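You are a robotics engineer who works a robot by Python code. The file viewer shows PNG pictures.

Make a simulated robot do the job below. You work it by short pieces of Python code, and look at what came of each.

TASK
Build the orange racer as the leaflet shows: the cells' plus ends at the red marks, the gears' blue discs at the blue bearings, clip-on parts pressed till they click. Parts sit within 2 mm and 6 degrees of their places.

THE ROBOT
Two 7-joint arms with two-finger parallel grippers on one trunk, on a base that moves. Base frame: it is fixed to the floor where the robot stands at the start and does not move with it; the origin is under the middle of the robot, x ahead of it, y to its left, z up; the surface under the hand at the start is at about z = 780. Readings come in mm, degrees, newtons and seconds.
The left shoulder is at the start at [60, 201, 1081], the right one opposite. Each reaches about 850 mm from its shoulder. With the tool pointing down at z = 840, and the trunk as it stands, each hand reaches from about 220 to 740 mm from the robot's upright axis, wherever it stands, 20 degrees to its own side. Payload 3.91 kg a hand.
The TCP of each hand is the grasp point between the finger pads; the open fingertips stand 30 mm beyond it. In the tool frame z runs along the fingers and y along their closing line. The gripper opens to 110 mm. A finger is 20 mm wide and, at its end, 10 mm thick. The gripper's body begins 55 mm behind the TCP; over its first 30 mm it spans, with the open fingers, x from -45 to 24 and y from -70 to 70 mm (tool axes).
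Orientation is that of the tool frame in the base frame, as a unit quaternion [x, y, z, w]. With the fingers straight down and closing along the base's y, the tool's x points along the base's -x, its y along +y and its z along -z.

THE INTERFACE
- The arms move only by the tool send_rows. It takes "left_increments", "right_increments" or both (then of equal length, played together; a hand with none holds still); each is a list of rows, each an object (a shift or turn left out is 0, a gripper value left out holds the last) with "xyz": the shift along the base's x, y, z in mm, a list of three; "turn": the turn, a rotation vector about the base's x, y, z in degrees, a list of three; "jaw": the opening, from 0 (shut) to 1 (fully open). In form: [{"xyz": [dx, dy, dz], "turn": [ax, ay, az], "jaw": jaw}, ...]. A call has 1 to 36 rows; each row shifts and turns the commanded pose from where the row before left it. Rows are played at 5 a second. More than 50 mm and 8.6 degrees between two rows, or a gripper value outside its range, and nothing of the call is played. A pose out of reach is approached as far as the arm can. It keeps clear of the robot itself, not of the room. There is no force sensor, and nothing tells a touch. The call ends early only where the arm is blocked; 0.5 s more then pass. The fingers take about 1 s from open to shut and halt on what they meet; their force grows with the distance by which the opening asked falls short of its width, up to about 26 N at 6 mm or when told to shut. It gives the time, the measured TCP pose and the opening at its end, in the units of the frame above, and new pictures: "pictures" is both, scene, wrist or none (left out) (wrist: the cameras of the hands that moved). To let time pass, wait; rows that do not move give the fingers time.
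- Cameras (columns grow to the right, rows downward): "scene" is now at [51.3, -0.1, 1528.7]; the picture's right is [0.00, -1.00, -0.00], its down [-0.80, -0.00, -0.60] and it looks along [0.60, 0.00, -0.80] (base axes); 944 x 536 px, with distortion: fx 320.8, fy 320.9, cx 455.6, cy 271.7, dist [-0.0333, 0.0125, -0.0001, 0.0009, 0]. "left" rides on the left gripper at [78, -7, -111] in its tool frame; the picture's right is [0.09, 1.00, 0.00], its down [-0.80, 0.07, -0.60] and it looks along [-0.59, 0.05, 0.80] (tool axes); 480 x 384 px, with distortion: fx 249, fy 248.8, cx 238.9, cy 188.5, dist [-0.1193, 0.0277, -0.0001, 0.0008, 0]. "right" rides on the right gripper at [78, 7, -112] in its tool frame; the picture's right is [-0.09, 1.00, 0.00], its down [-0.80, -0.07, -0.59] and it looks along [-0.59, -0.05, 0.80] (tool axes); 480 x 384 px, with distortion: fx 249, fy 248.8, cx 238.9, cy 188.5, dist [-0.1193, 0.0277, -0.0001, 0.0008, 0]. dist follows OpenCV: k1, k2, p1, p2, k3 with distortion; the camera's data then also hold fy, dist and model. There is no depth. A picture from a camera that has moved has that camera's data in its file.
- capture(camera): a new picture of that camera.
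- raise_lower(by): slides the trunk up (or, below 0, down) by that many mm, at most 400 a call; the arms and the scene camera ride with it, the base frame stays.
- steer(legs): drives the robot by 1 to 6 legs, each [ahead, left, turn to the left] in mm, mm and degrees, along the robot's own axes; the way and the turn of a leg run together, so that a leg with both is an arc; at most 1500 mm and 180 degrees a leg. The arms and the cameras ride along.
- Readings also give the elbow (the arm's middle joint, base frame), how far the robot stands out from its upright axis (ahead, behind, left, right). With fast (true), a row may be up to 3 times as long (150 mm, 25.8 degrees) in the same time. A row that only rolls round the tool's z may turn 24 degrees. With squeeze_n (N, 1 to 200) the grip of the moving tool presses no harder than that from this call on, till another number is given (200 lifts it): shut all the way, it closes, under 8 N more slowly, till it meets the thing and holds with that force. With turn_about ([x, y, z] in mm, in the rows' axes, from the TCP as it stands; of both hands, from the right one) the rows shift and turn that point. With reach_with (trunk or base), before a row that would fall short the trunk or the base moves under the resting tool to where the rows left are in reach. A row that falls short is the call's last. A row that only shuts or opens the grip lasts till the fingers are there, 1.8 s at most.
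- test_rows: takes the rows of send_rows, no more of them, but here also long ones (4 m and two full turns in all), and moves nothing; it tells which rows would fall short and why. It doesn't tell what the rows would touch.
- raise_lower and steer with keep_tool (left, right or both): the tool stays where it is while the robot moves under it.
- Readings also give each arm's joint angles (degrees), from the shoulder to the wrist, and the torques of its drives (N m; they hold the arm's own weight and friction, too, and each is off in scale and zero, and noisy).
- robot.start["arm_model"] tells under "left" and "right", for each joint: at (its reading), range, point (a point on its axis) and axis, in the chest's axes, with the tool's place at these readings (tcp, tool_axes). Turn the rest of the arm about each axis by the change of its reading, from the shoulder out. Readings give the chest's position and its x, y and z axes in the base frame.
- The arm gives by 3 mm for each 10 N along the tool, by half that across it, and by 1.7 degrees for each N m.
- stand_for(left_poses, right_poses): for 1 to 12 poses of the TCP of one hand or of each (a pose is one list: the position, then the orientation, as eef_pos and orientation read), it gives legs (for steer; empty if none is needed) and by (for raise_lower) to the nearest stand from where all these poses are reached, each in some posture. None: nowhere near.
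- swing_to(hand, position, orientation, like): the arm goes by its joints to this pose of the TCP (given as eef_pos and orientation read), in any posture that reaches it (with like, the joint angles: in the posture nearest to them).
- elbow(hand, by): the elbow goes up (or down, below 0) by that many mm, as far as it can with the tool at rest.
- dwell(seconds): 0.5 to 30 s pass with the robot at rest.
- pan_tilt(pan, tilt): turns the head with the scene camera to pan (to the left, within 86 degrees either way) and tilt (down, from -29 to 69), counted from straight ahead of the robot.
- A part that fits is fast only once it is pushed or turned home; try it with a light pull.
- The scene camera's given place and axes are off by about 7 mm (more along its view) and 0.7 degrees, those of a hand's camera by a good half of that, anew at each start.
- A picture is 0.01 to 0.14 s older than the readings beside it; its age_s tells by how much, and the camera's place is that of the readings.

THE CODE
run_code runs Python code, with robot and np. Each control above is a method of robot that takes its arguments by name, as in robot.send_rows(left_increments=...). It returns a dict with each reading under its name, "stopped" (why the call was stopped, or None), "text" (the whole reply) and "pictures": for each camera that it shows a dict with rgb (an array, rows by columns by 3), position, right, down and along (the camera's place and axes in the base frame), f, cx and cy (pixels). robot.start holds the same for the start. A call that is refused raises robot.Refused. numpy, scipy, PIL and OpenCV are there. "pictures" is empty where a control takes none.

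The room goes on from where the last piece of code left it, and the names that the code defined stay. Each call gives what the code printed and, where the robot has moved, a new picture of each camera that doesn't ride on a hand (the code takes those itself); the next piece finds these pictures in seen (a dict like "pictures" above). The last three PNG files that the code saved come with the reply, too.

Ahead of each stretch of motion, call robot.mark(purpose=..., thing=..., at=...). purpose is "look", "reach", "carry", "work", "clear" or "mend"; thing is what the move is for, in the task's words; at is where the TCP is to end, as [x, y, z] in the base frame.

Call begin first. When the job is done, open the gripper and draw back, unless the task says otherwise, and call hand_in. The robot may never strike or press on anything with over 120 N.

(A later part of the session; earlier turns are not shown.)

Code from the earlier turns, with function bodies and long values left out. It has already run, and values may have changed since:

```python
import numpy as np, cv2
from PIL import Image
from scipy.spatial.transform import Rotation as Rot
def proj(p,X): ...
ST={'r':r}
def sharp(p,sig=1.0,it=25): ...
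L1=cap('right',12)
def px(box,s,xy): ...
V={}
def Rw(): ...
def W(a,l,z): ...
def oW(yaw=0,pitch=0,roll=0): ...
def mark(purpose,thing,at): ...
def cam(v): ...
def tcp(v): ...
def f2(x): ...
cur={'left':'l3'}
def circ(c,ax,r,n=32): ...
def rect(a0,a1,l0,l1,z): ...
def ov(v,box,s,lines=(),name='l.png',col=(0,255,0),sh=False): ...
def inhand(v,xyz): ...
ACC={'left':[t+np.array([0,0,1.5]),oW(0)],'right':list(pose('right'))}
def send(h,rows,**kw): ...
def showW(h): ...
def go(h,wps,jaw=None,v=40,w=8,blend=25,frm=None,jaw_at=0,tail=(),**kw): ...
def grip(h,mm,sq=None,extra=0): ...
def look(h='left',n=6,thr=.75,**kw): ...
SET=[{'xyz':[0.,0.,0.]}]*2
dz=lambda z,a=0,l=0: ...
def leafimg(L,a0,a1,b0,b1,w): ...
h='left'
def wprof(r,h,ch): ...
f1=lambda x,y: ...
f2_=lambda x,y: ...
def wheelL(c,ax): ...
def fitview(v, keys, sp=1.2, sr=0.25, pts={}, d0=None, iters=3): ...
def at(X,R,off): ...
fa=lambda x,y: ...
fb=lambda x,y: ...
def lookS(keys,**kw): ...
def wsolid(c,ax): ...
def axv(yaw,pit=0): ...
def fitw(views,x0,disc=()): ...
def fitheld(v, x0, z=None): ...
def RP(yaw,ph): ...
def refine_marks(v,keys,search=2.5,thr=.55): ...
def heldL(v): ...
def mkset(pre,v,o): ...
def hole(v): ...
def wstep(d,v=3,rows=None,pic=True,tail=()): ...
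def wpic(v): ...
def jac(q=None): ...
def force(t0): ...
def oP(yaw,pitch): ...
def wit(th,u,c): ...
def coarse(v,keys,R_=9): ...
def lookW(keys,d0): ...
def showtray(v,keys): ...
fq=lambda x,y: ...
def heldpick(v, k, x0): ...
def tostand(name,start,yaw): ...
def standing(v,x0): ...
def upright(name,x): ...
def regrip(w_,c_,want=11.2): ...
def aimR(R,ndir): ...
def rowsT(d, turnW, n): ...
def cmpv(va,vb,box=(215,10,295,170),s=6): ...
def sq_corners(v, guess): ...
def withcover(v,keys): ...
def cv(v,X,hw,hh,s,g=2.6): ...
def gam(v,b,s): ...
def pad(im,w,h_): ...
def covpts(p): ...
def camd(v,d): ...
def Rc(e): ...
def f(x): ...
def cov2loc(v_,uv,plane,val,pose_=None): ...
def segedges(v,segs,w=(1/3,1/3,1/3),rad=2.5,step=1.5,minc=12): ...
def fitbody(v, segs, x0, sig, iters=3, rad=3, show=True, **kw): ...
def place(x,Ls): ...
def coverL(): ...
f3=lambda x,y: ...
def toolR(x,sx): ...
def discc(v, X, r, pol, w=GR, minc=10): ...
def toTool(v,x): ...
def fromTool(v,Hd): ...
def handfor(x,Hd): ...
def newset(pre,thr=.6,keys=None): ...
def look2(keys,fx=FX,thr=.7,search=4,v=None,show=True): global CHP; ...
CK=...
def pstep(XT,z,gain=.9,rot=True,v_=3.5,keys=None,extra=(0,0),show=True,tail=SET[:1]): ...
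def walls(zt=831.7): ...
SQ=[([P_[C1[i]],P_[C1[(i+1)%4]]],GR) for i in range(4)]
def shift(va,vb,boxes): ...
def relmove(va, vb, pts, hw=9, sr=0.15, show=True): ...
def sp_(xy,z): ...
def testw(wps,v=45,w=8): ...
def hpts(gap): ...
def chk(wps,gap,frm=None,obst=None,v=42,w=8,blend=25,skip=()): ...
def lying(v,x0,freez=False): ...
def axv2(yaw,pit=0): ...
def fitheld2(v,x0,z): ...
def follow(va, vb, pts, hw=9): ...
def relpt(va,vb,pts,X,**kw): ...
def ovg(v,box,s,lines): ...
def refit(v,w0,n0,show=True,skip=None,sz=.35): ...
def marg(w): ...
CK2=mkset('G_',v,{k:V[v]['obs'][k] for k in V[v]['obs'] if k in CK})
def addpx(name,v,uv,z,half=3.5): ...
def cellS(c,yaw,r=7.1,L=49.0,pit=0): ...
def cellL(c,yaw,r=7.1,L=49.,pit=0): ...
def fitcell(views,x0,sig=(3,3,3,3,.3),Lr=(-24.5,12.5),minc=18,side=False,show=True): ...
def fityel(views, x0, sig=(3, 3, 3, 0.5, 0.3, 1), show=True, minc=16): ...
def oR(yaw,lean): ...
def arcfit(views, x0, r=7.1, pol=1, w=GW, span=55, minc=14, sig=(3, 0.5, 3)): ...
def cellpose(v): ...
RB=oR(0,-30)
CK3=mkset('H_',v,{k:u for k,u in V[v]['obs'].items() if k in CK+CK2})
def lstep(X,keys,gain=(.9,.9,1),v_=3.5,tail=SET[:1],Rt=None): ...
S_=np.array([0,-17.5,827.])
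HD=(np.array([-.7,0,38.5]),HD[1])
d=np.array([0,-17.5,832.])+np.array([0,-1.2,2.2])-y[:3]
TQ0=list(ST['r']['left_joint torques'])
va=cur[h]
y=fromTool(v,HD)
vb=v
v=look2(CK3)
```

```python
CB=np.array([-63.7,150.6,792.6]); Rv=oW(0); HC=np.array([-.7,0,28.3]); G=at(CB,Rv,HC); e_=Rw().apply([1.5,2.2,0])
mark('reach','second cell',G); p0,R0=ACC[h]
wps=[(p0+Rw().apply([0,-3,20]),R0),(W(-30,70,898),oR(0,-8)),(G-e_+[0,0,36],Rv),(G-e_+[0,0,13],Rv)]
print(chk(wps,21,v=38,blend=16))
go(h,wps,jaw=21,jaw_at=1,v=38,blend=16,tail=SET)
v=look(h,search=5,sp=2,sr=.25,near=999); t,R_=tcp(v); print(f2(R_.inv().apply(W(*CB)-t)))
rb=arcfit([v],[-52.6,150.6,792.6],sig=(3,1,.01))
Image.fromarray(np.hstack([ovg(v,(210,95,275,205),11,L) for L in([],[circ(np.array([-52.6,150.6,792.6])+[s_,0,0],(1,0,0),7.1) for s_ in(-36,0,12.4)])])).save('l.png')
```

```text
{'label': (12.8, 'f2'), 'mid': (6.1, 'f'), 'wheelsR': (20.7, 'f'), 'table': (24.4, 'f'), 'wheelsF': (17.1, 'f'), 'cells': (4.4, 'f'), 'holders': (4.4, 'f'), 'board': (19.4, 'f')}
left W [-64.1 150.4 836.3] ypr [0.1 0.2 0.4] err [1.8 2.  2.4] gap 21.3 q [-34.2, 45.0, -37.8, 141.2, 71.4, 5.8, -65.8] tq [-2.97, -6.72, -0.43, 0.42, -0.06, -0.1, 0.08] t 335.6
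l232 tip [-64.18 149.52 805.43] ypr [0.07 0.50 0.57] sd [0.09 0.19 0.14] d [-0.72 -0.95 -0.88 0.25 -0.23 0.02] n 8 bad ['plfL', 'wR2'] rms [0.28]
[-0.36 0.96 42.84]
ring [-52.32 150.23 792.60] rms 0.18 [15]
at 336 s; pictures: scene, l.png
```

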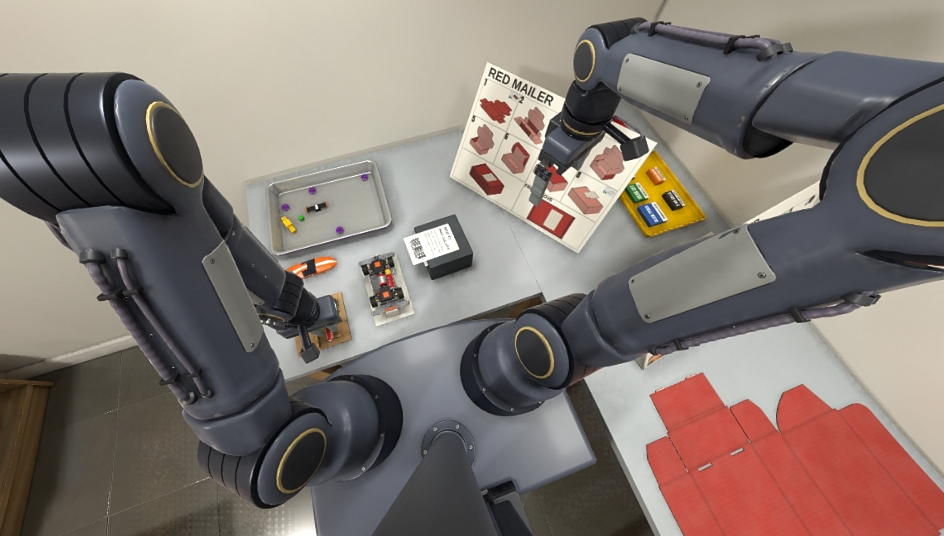

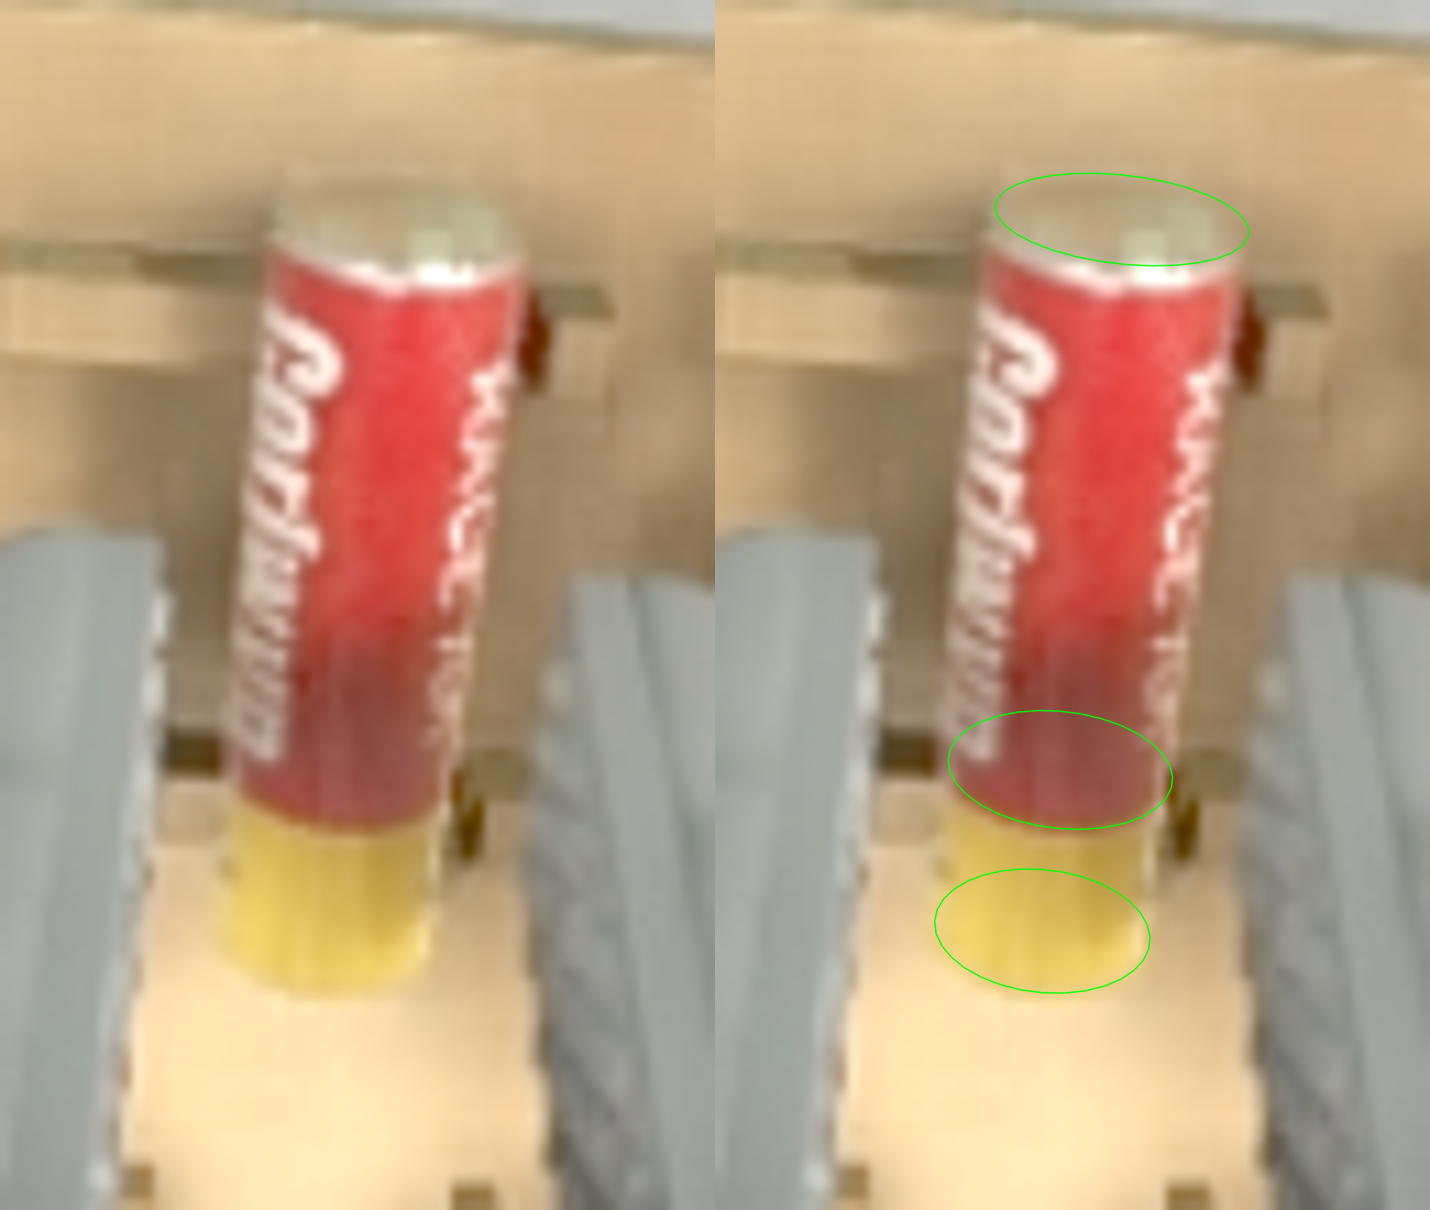

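```python
CB=np.array([-63.6,150.0,792.6]); t,R_=tcp(v); d=at(CB,R_,HC)-t+[0,0,-.3]; print(f2(Rw().inv().apply(d)))
send(h,[{'xyz':[float(a) for a in d*k_]} for k_ in(.4,.4,.2)]+SET[:1])
v=look(h,search=4,sp=2,sr=.25,near=999); t,R_=tcp(v); w=R_.inv().apply(W(*CB)-t); print(f2(w),V[v]['err'])
if abs(w[1])<1.5 and 26.5<w[2]<28.7:
    grip(h,0); v=look(h,search=3,sp=2,sr=.25,near=999); t,R_=tcp(v); rr=arcfit([v],[-52.6,inhand(v,HC)[1],792.6],sig=(3,.1,.01)); w=R_.inv().apply(W(*rr)-t); print('ring in tool',f2(w))
Image.fromarray(np.hstack([ovg(k,(210,105,275,205),11,[]) for k in('l222',v)])).save('l.png')
```

```text
[-0.10 0.49 -14.83]
l233 tip [-62.98 150.27 790.96] ypr [0.00 0.63 0.42] sd [0.11 0.14 0.14] d [0.82 -1.93 0.06 0.31 -0.11 -0.06] n 5 bad ['plfL', 'bfL', 'wLn'] rms [0.17]
[0.61 -0.25 28.36] [ 2.8  1.1  1.9  0.6 -0.4 -0. ]
left W [-64.8 151.3 821.2] ypr [0.1 0.3 0.4] err [1.3 2.4 2.1] gap 13.1 q [-21.4, 44.0, -24.8, 140.4, 71.5, -3.6, -68.0] tq [-3.33, -7.3, -0.01, 0.91, 0.03, -0.08, 0.02] t 337.5
l234 tip [-63.22 150.17 791.13] ypr [0.00 0.61 0.39] sd [0.11 0.15 0.14] d [0.77 -1.84 -0.08 0.30 -0.07 -0.05] n 5 bad ['plfL', 'bfL', 'wLn'] rms [0.20]
ring [-51.72 150.20 792.60] rms 0.22 [15]
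ring in tool [-11.51 0.05 28.61]
at 338 s; pictures: scene, l.png
```

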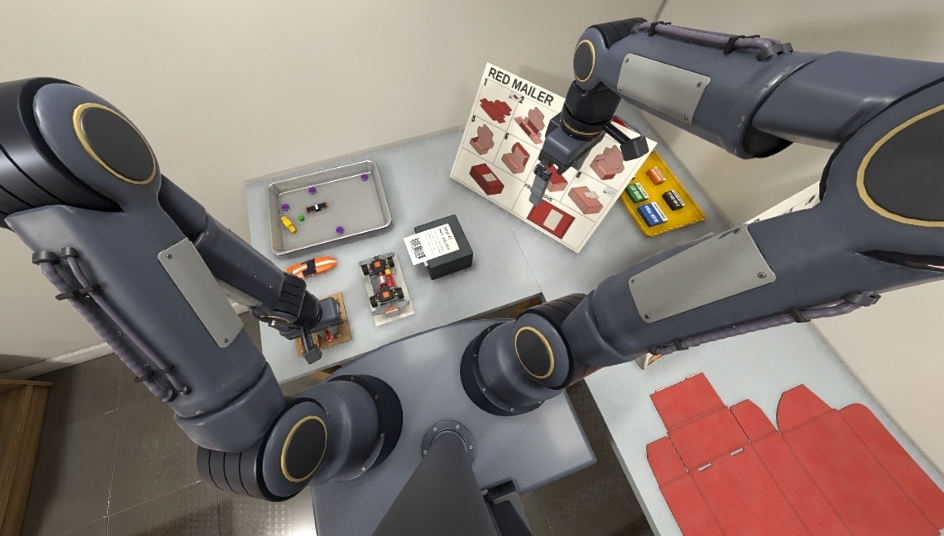

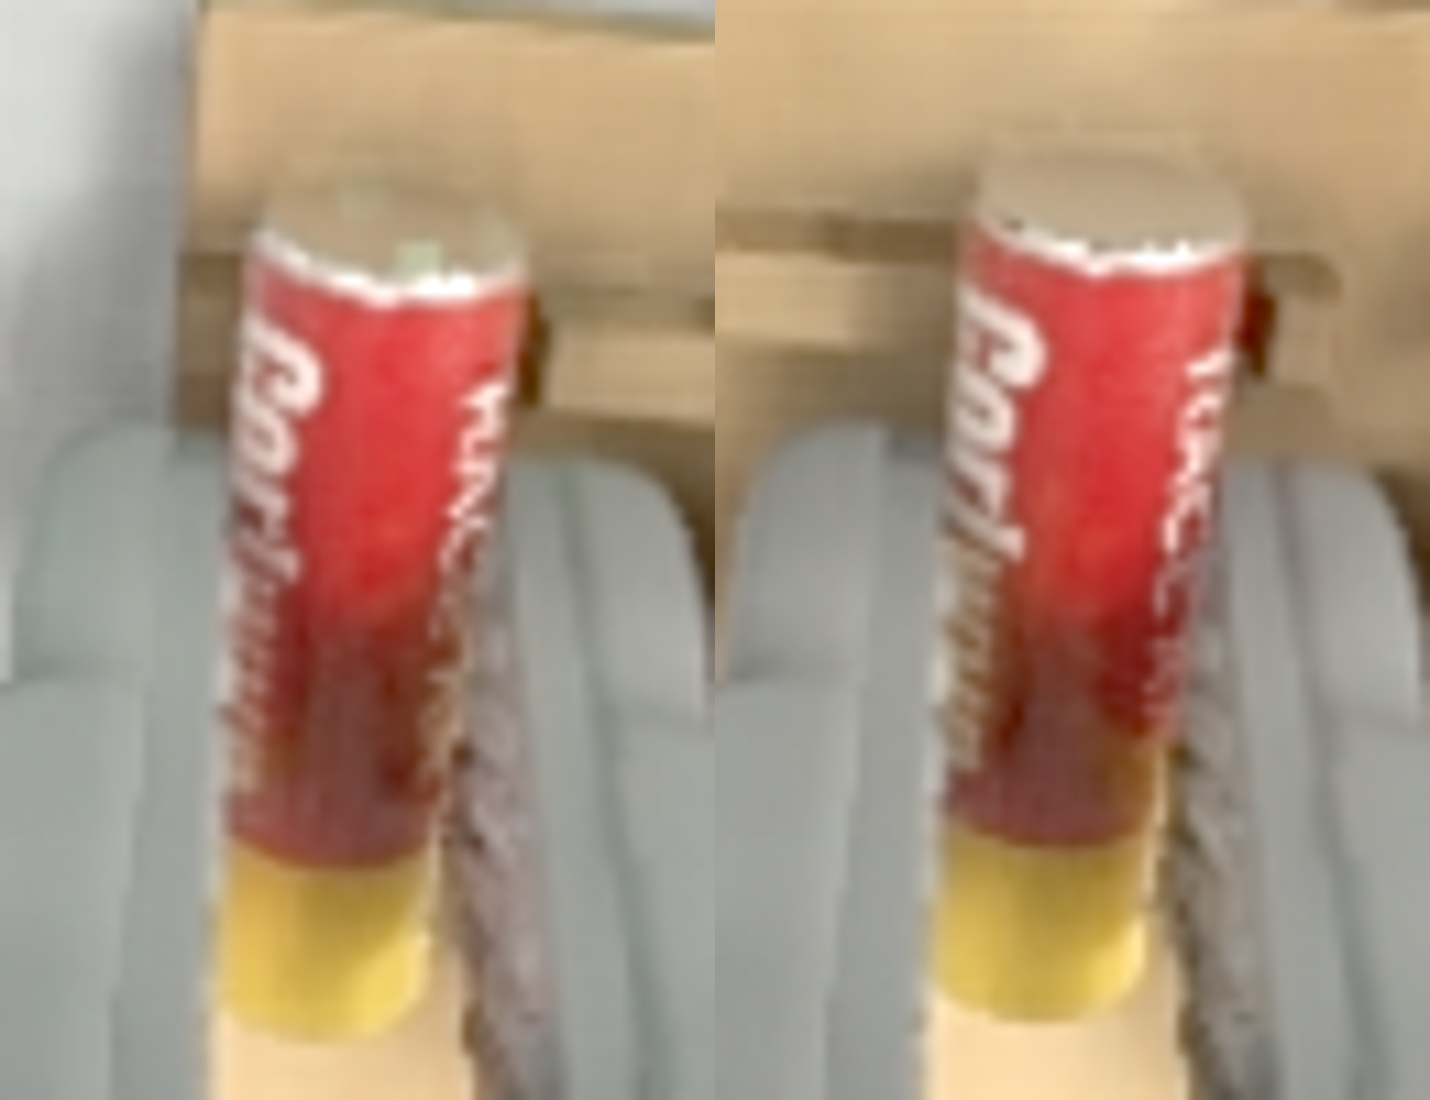

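```python
HD=(np.array([-0.2,0,28.2]),Rot.from_euler('ZYX',[180,0,180],degrees=True)); p0,R0=ACC[h]; e_=Rw().apply([1,1.5,.5])
def wpsB(sg):
    RB=oR(180*sg,30)
    return [(p0+[0,0,32],oW(8*sg)),(at((-45,115,858),oW(65*sg),HD[0]),oW(65*sg)),(at((-18,62,868),oR(130*sg,14),HD[0]),oR(130*sg,14)),(at((0,29,861),RB,HD[0])-e_,RB),(at((0,24,848),RB,HD[0])-e_,RB)]
for sg in(1,-1):
    print(sg,testw(wpsB(sg)+[(W(100,100,920),oW(170*sg)),(W(259,202,820),oW(200 if sg>0 else -160)),(W(100,100,920),oW(150*sg)),(W(0,0,870),oW(90*sg))])[:400]); print(chk(wpsB(sg),13,blend=18,skip=('cells','holders')))
```

```text
1 every row is in reach
{'table': (14.7, 'f'), 'board': (9.7, 'f'), 'wheelsF': (17.5, 'f'), 'mid': (-0.9, 'f'), 'wheelsR': (20.5, 'f')}
-1 every row is in reach
{'table': (14.7, 'f'), 'board': (9.7, 'f'), 'wheelsF': (17.3, 'f'), 'mid': (-0.9, 'f'), 'wheelsR': (20.5, 'f')}
at 338 s; pictures: scene
```

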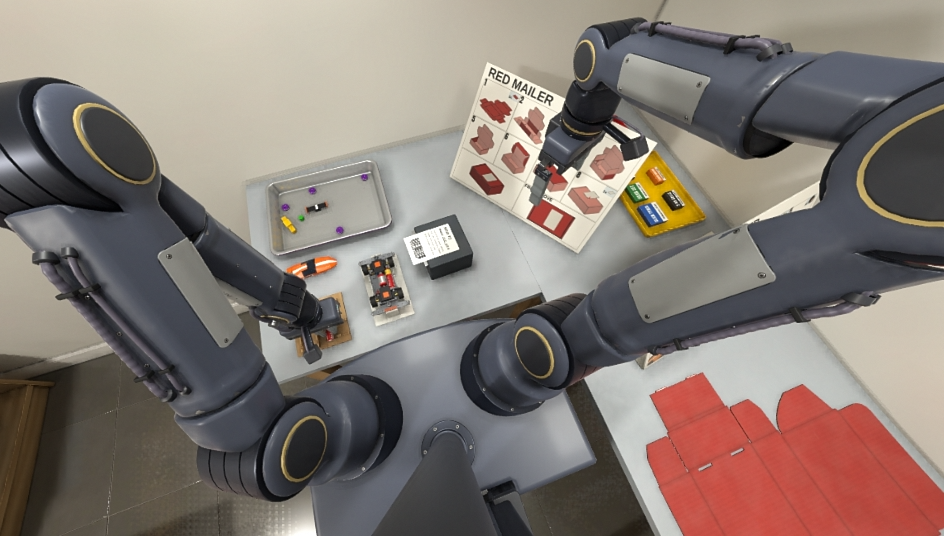

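```python
RB=oR(180,30); mark('carry','second cell into the bay, plus end at the red mark',at((0,19.2,835),RB,HD[0]))
go(h,wpsB(1),v=34,w=8.3,blend=18,tail=SET)
v=look2(CK+CK2[5:],search=5); y=fromTool(v,HD); print(f2(y),list(V[v]['obs']))
ov(v,(110,0,370,235),5,cellL(y[:3]+[.6,0,0],y[3],L=48.4)+[(L,(255,0,0)) for L in [rect(-26.5,26.5,24.7,10,831),rect(-28,28,26,24.7,827)]+place([39.9,0,840,0,0,0],coverL()[:2])],'l.png');
```

```text
left W [  1.6  38.3 874.1] ypr [179.8  30.4   0.4] err [2.4 1.7 2.2] gap 13.1 q [-54.4, 67.6, -66.6, 128.0, 89.2, 68.0, 110.9] tq [-3.29, -8.04, -2.08, -1.6, 0.11, 0.52, 0.07] t 342.9
l235 n 6 1 bad ['minL'] d [1.09 0.03 -0.67 -0.16 -0.15 0.01] chassis [-0.78 0.18 -0.24] err [3.41 2.09 1.51] sdz 0.32
[2.95 24.20 849.14 179.88 -0.14 30.52] ['hrRo', 'hrRi', 'hrLi', 'hrLo', 'G_1', 'plfL']
at 343 s; pictures: scene, l.png
```

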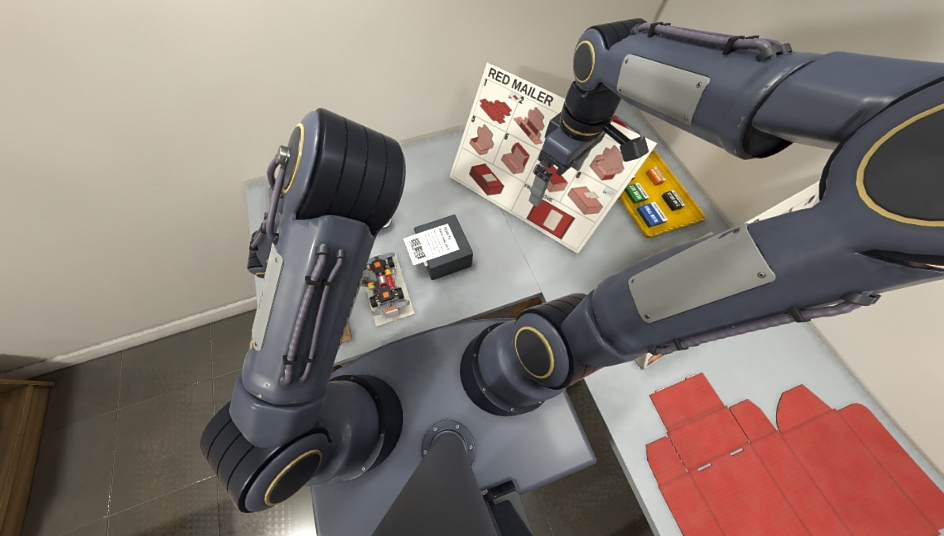

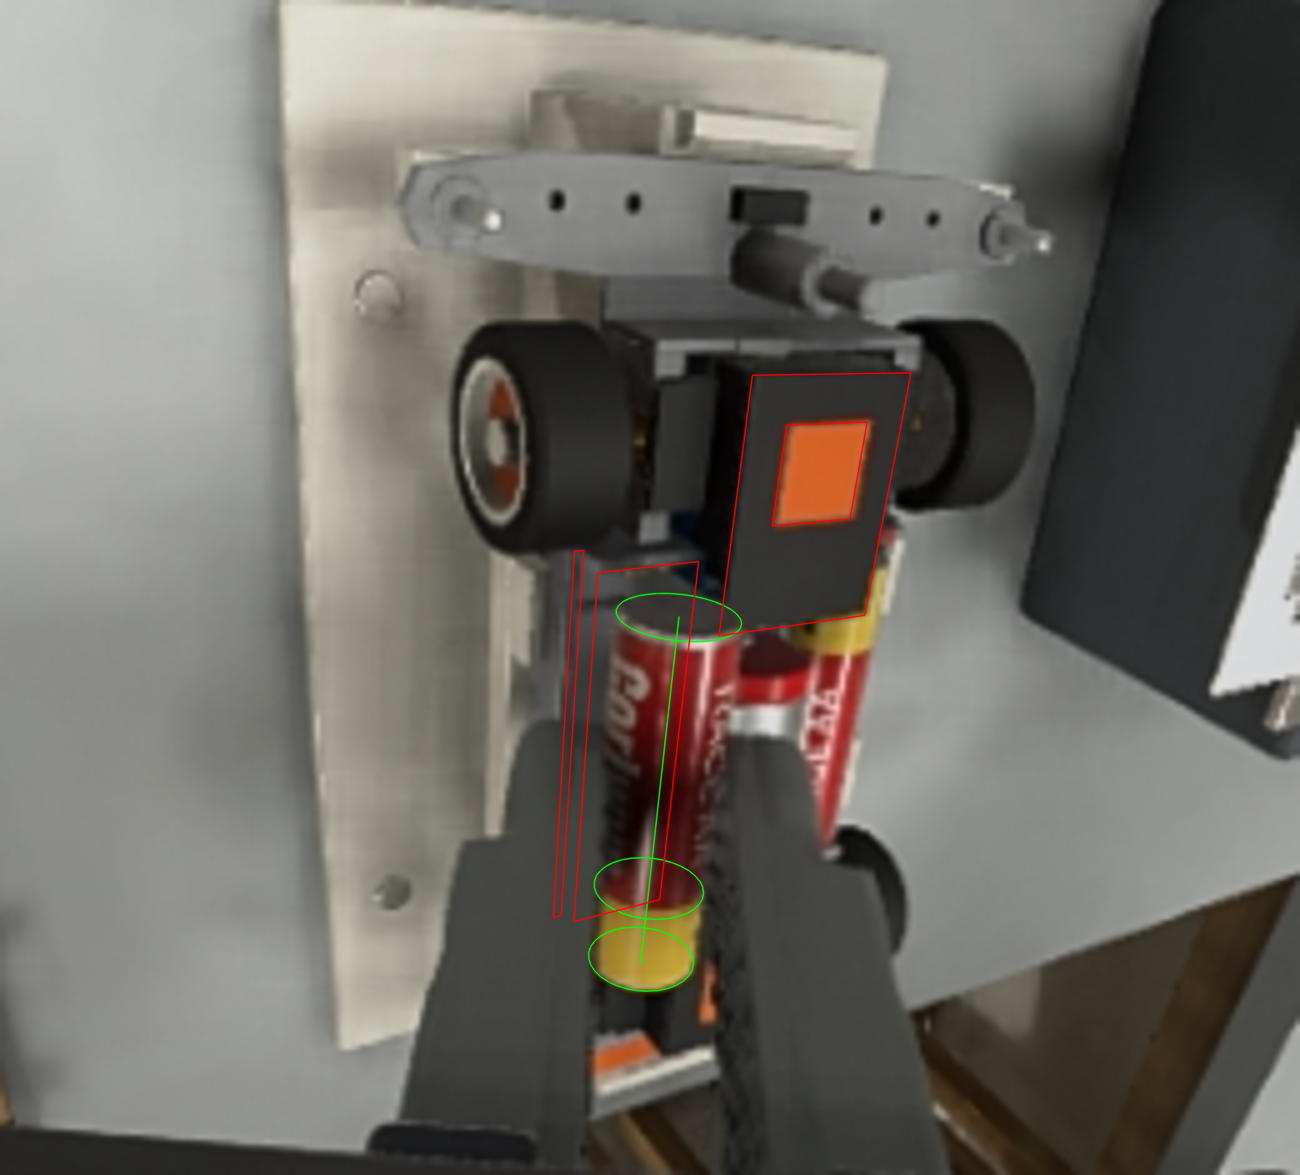

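```python
fitbody(v,SQ,[39.9,0,840,0,0,0],[2,2,2,2,.1,.1])
CK4=mkset('I_',v,{k:u for k,u in V[v]['obs'].items() if k in CK})
for i,(xy,z) in enumerate([((787,423),840),((872,420),840),((856,520),840),((773,527),840),((497,440),827),((660,345),831.7),((995,232),823)]): CK4.append(addpx('I_%d'%i,v,px((110,0),5,xy),z))
CK4.remove('I_4')
v=look2(CK4,v=v)
y=lstep((0,20.8,839.3),CK4,Rt=RB); v=cur[h]
ov(v,(190,90,290,215),10,cellL(y[:3]+[.6,0,0],y[3],L=48.4)[:1]+[(L,(255,0,0)) for L in [rect(-26.5,26.5,24.7,10,831)]],'l.png');
```

```text
fit [39.95 -0.48 840.07 0.11 -0.01 -0.01] rms 0.1 43
l235 n 10 1 bad [] d [1.26 -0.06 -0.52 -0.09 -0.11 0.01] chassis [-0.65 0.12 -0.21] err [3.61 2.06 1.66] sdz 0.34
l236 n 10 1 bad [] d [0.93 0.10 -0.26 -0.11 -0.09 -0.05] chassis [-0.35 0.32 -0.10] err [2.45 1.73 -0.22] sdz 0.31
cmd [-2.69 -3.11 -9.98] got [-4.07 -3.64 -11.86] now [-1.08 20.61 837.41 -179.70 -0.22 29.98] gap 13.1 tq [-2.96, -8.31, -1.92, -0.63, 0.1, 0.28, 0.0]
at 344 s; pictures: scene, l.png
```

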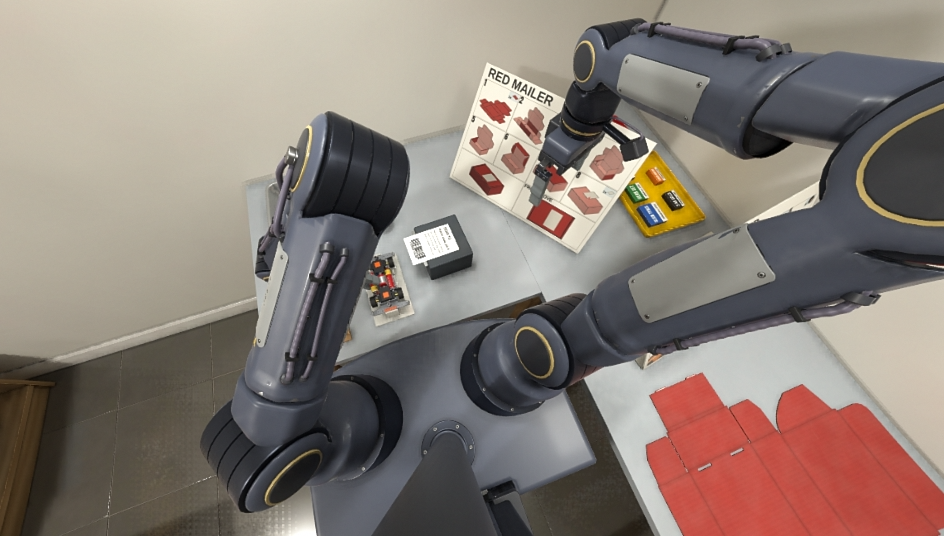

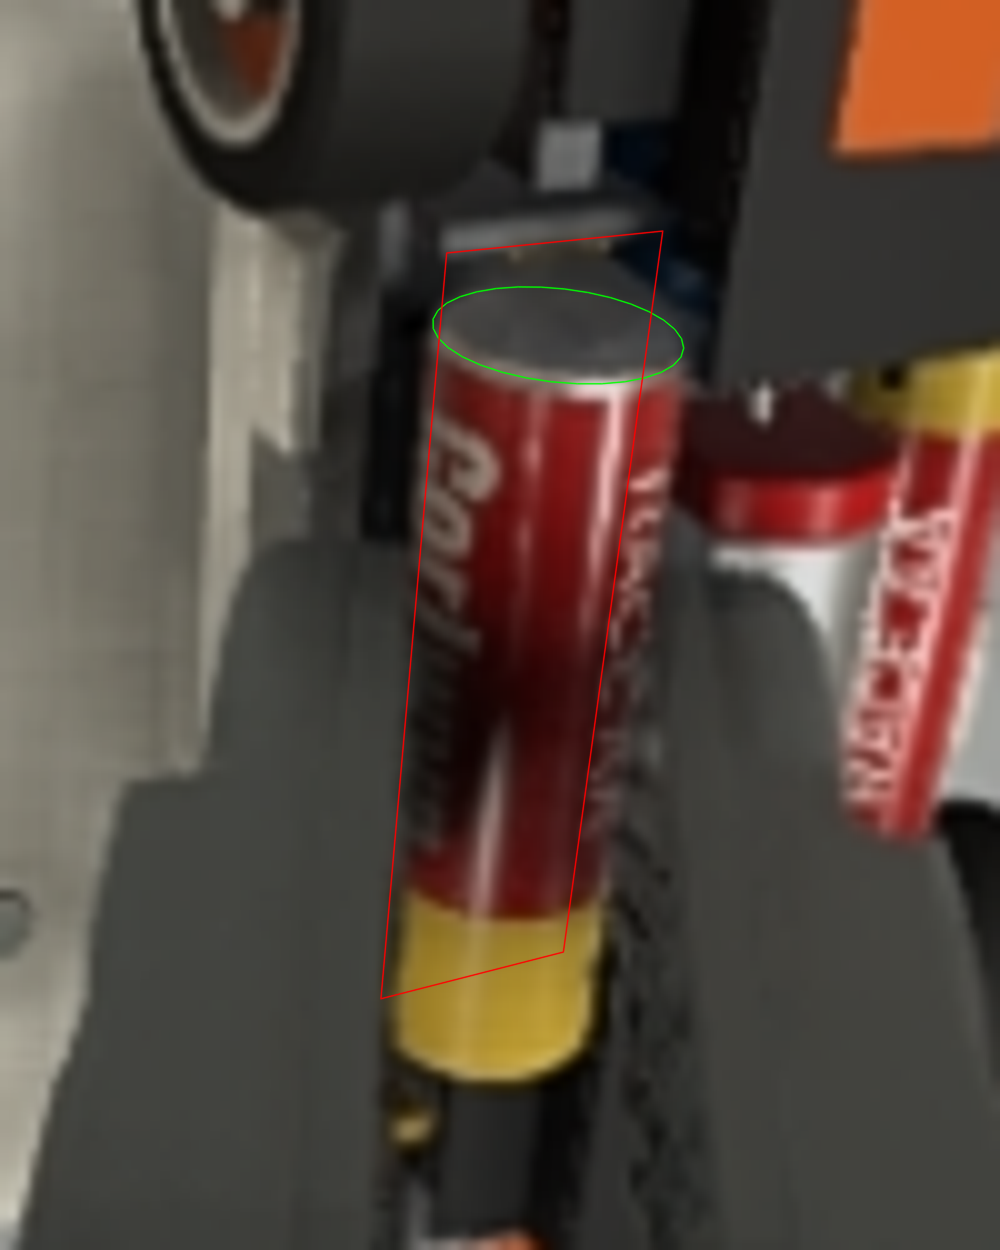

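```python
TQ0=list(ST['r']['left_joint torques'])
y=lstep((-.2,19.2,834.7),CK4,v_=2.0); print(f2(force(TQ0)))
if abs(y[0]+.2)<.7 and 18.2<y[1]<20 and y[2]<836:
    grip(h,18.5,extra=1); v=look2(CK4)
S_=np.array([0,17.5,827.]); v=cur[h]
Image.fromarray(np.hstack([ovg(v,(205,95,285,215),8,L) for L in([],cellL(S_+[.6,0,0],180,L=48.4))])).save('l.png')
```

```text
l237 n 10 1 bad [] d [-0.13 0.18 -0.70 -0.03 0.09 -0.03] chassis [-0.15 0.34 -0.24] err [2.53 2.44 -0.24] sdz 0.3
cmd [0.80 -1.27 -2.71] got [0.69 -0.54 -2.76] now [-0.39 20.07 834.66 -179.56 -0.06 29.90] gap 13.1 tq [-4.04, -8.8, -2.23, -0.33, 0.13, 0.54, 0.02]
[-0.49 -0.08 2.48]
at 345 s; pictures: scene, l.png
```

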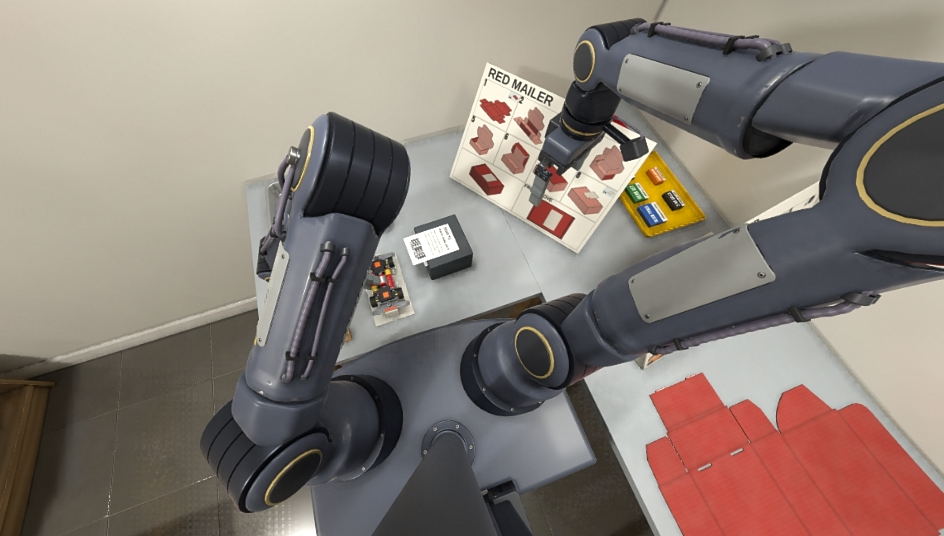

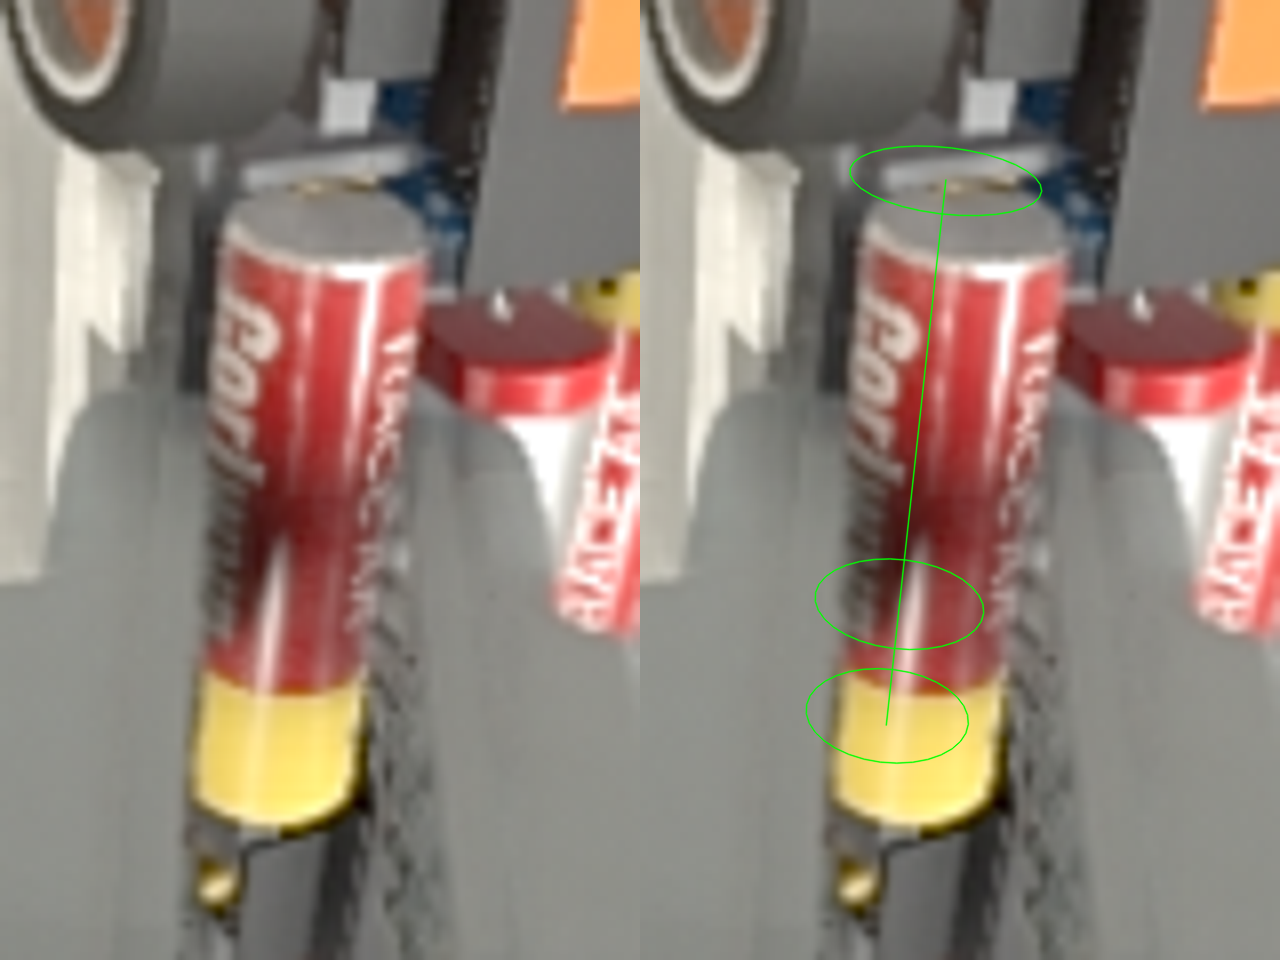

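```python
send(h,[dz(0,0.15,-.9),{'jaw':18.5/110.},{'xyz':[0.,0,0]}]); showW(h); v=look2(CK4)
Image.fromarray(np.hstack([ovg(v,(205,95,285,215),8,L) for L in([],cellL(S_+[.6,0,0],180,L=48.4))])).save('l.png')
```

```text
left W [ -1.1  33.9 860.3] ypr [-179.6   29.7    0.3] err [1.6 2.8 1. ] gap 18.9 q [-54.1, 69.3, -64.1, 128.5, 92.6, 66.4, 109.7] tq [-3.31, -8.55, -2.09, -0.63, 0.11, 0.52, 0.01] t 345.9
l238 n 10 1 bad [] d [0.57 -0.12 -0.41 -0.14 -0.07 -0.01] chassis [-0.27 0.21 -0.15] err [2.13 2.82 0.55] sdz 0.31
at 346 s; pictures: scene, l.png
```

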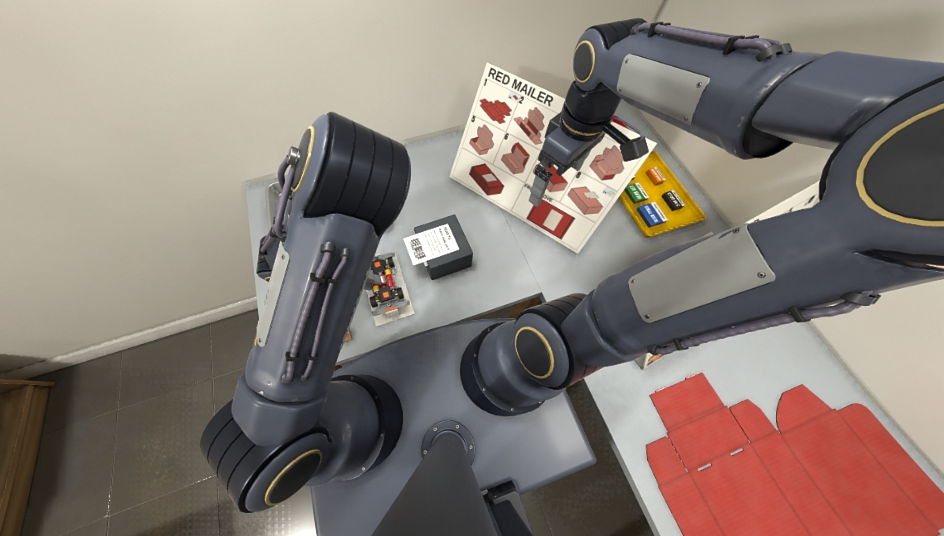

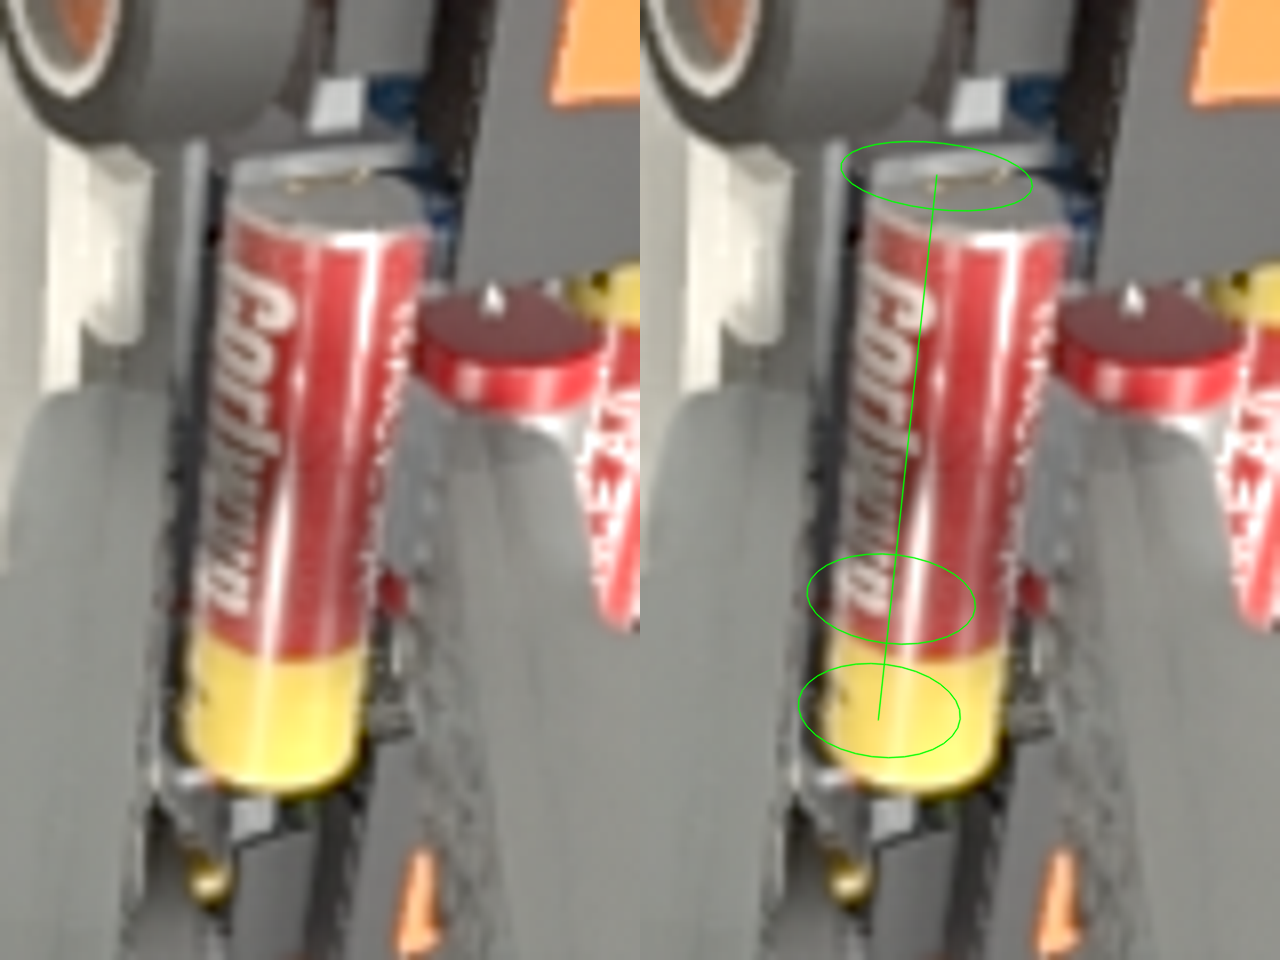

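```python
HD=(np.array([-.7,0,38.5]),HD[1]); y=fromTool(cur[h],HD); print(f2(y))
d=np.array([0,17.5,832.])+np.array([0,1.2,1.0])-y[:3]
mark('work','second cell: press it home',at((0,17.5,825),RB,HD[0]))
send(h,[dz(d[2]*.6,d[0]*.6,d[1]*.6),dz(d[2]*.4,d[0]*.4,d[1]*.4),{'jaw':0.}]); showW(h)
v=look2(CK4); print(f2(fromTool(v,HD))); TQ0=list(ST['r']['left_joint torques']); va=v
y=lstep((0,17.3,822.3),CK4,v_=2.2); print(f2(force(TQ0)),'z at 17.5:',(.5*abs(y[1])+.866*y[2]-8.75)/.866); v=cur[h]
Image.fromarray(np.hstack([ovg(k,(205,85,285,205),8,cellL(S_+[.6,0,0],180,L=48.4)[:1]) for k in(va,v)])).save('l.png')
```

```text
[-0.99 14.57 826.50 -179.56 -0.15 29.85]
left W [  0.2  38.4 867.5] ypr [-179.4   29.8    0.5] err [1.8 3.2 1.7] gap 0.0 q [-54.2, 68.2, -65.4, 128.4, 90.7, 66.7, 110.5] tq [-3.64, -8.39, -2.16, -1.15, 0.14, 0.51, -0.01] t 347.3
l239 n 10 1 bad [] d [0.81 -0.52 -0.67 -0.08 -0.11 -0.03] chassis [-0.08 0.38 -0.08] err [2.78 2.96 0.99] sdz 0.33
[0.41 18.69 833.43 -179.57 -0.26 29.81]
l240 n 10 1 bad [] d [0.85 0.34 -0.45 -0.16 -0.00 0.08] chassis [-0.40 -0.60 -0.14] err [2.56 4.50 2.84] sdz 0.31
cmd [-0.37 -1.26 -11.13] got [-0.13 1.17 -9.22] now [0.29 19.86 824.20 -179.66 0.09 29.99] gap 0.0 tq [-4.11, -7.71, -0.45, -1.16, 0.02, 0.65, -0.06]
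[-0.61 -3.39 -4.67] z at 17.5: 825.567230742594
at 349 s; pictures: scene, l.png
```

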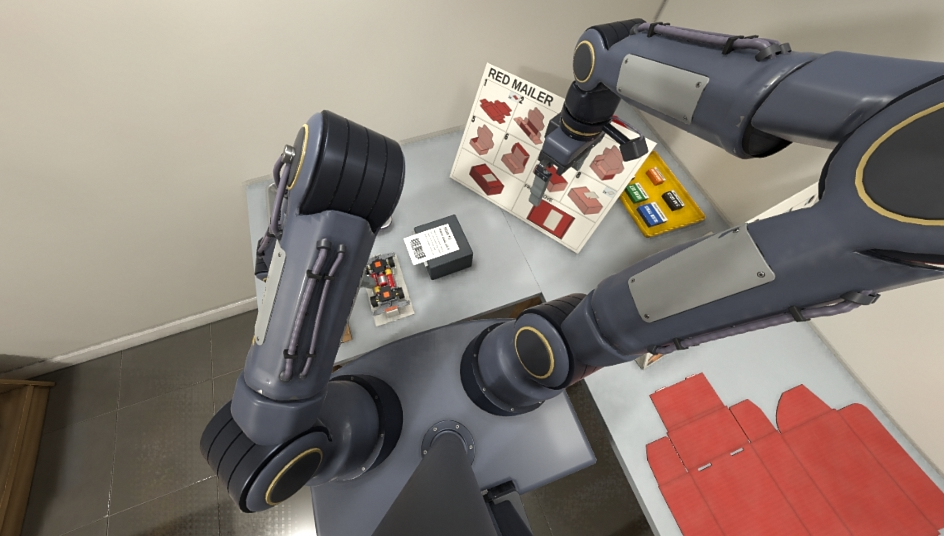

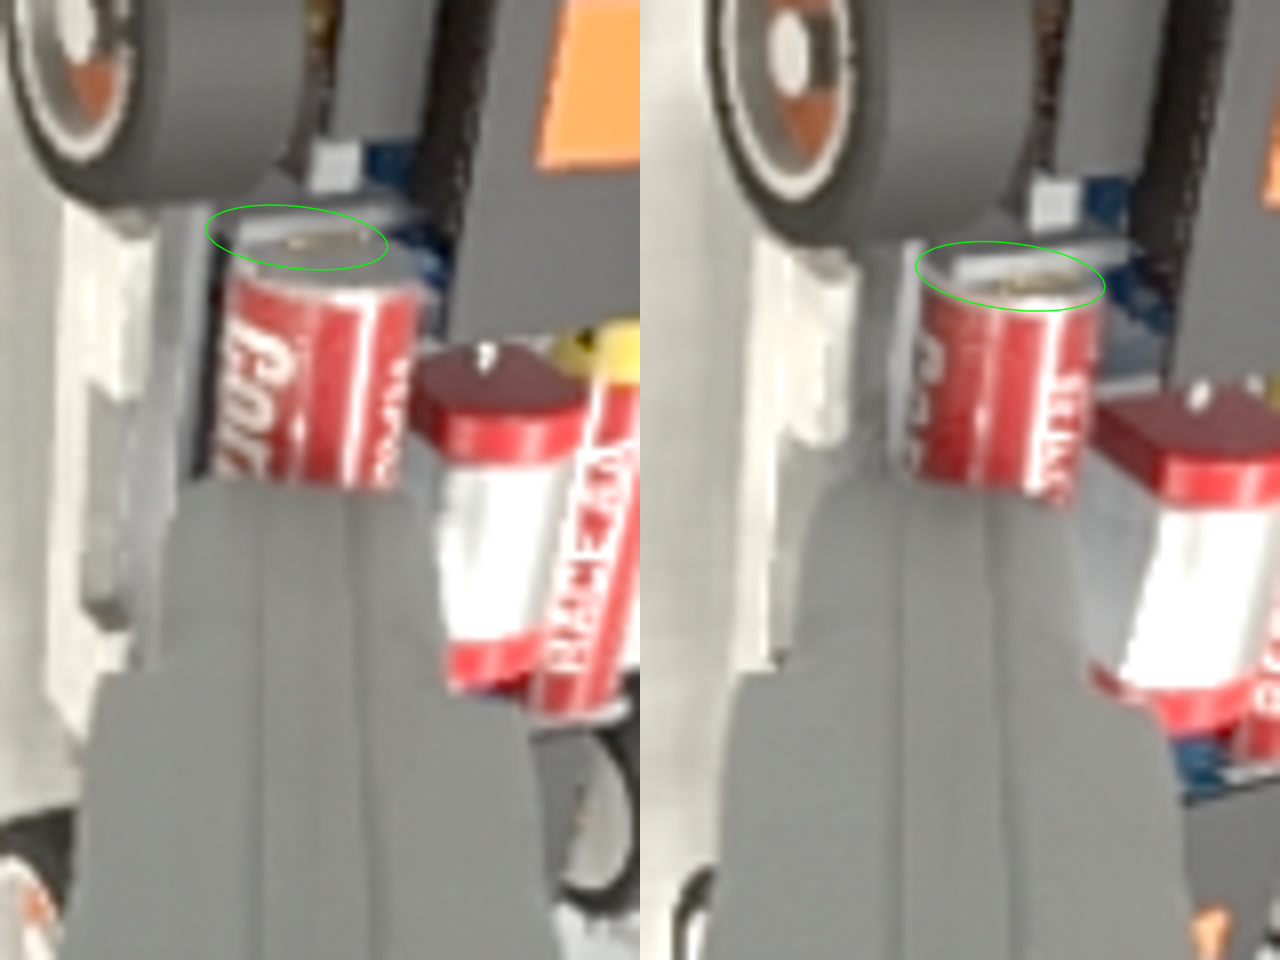

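```python
XK=np.array([259,202,790.])
ok=[]
for k in V:
    if k[0]=='l' and k[1:].isdigit():
        c=cam(k)
        if (W(*XK)-c['position'])@c['along']>50:
            uv=proj(c,[W(*XK)])[0]
            if 10<uv[0]<470 and 10<uv[1]<235: ok.append((round(float(np.linalg.norm(W(*XK)-c['position']))),k,uv.round().tolist()))
print(sorted(ok)[:20])
```

```text
[(147, 'l167', [332.0, 66.0]), (148, 'l168', [333.0, 64.0]), (166, 'l166', [325.0, 57.0]), (222, 'l121', [451.0, 178.0]), (223, 'l122', [452.0, 179.0]), (234, 'l120', [438.0, 158.0]), (304, 'l103', [436.0, 143.0]), (385, 'l112', [105.0, 196.0]), (387, 'l113', [108.0, 197.0]), (389, 'l114', [107.0, 200.0]), (392, 'l115', [106.0, 199.0]), (392, 'l118', [111.0, 205.0]), (392, 'l119', [110.0, 206.0]), (393, 'l116', [107.0, 200.0]), (393, 'l117', [106.0, 199.0]), (489, 'l1', [302.0, 174.0]), (587, 'l0', [176.0, 229.0])]
at 349 s; pictures: none, as the robot has not moved
```

```python
def arg(v,X,hw,hh,s,ls=()):
    uv=proj(cam(v),[W(*X)])[0]; x0=int(uv[0]-hw);y0=int(uv[1]-hh); return ov(v,(x0,y0,x0+2*hw,y0+2*hh),s,ls,None),(x0,y0)
a1,o1=arg('l167',XK,70,45,10); a2,o2=arg('l166',XK,70,45,10)
Image.fromarray(np.vstack([a1,a2])).save('l.png'); print(o1,o2)
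a3,o3=arg('l120',XK,40,40,9); a4,o4=arg('l121',XK,40,40,9); print(o3,o4)
Image.fromarray(np.hstack([a3,a4])).save('m.png')
Image.fromarray(leafimg(sharp(L1,1.0,20),.39,.61,.38,.63,1000)).save('n.png')
```

```text
(261, 20) (254, 12)
(398, 118) (410, 138)
at 349 s; pictures: l.png, m.png, n.png
```

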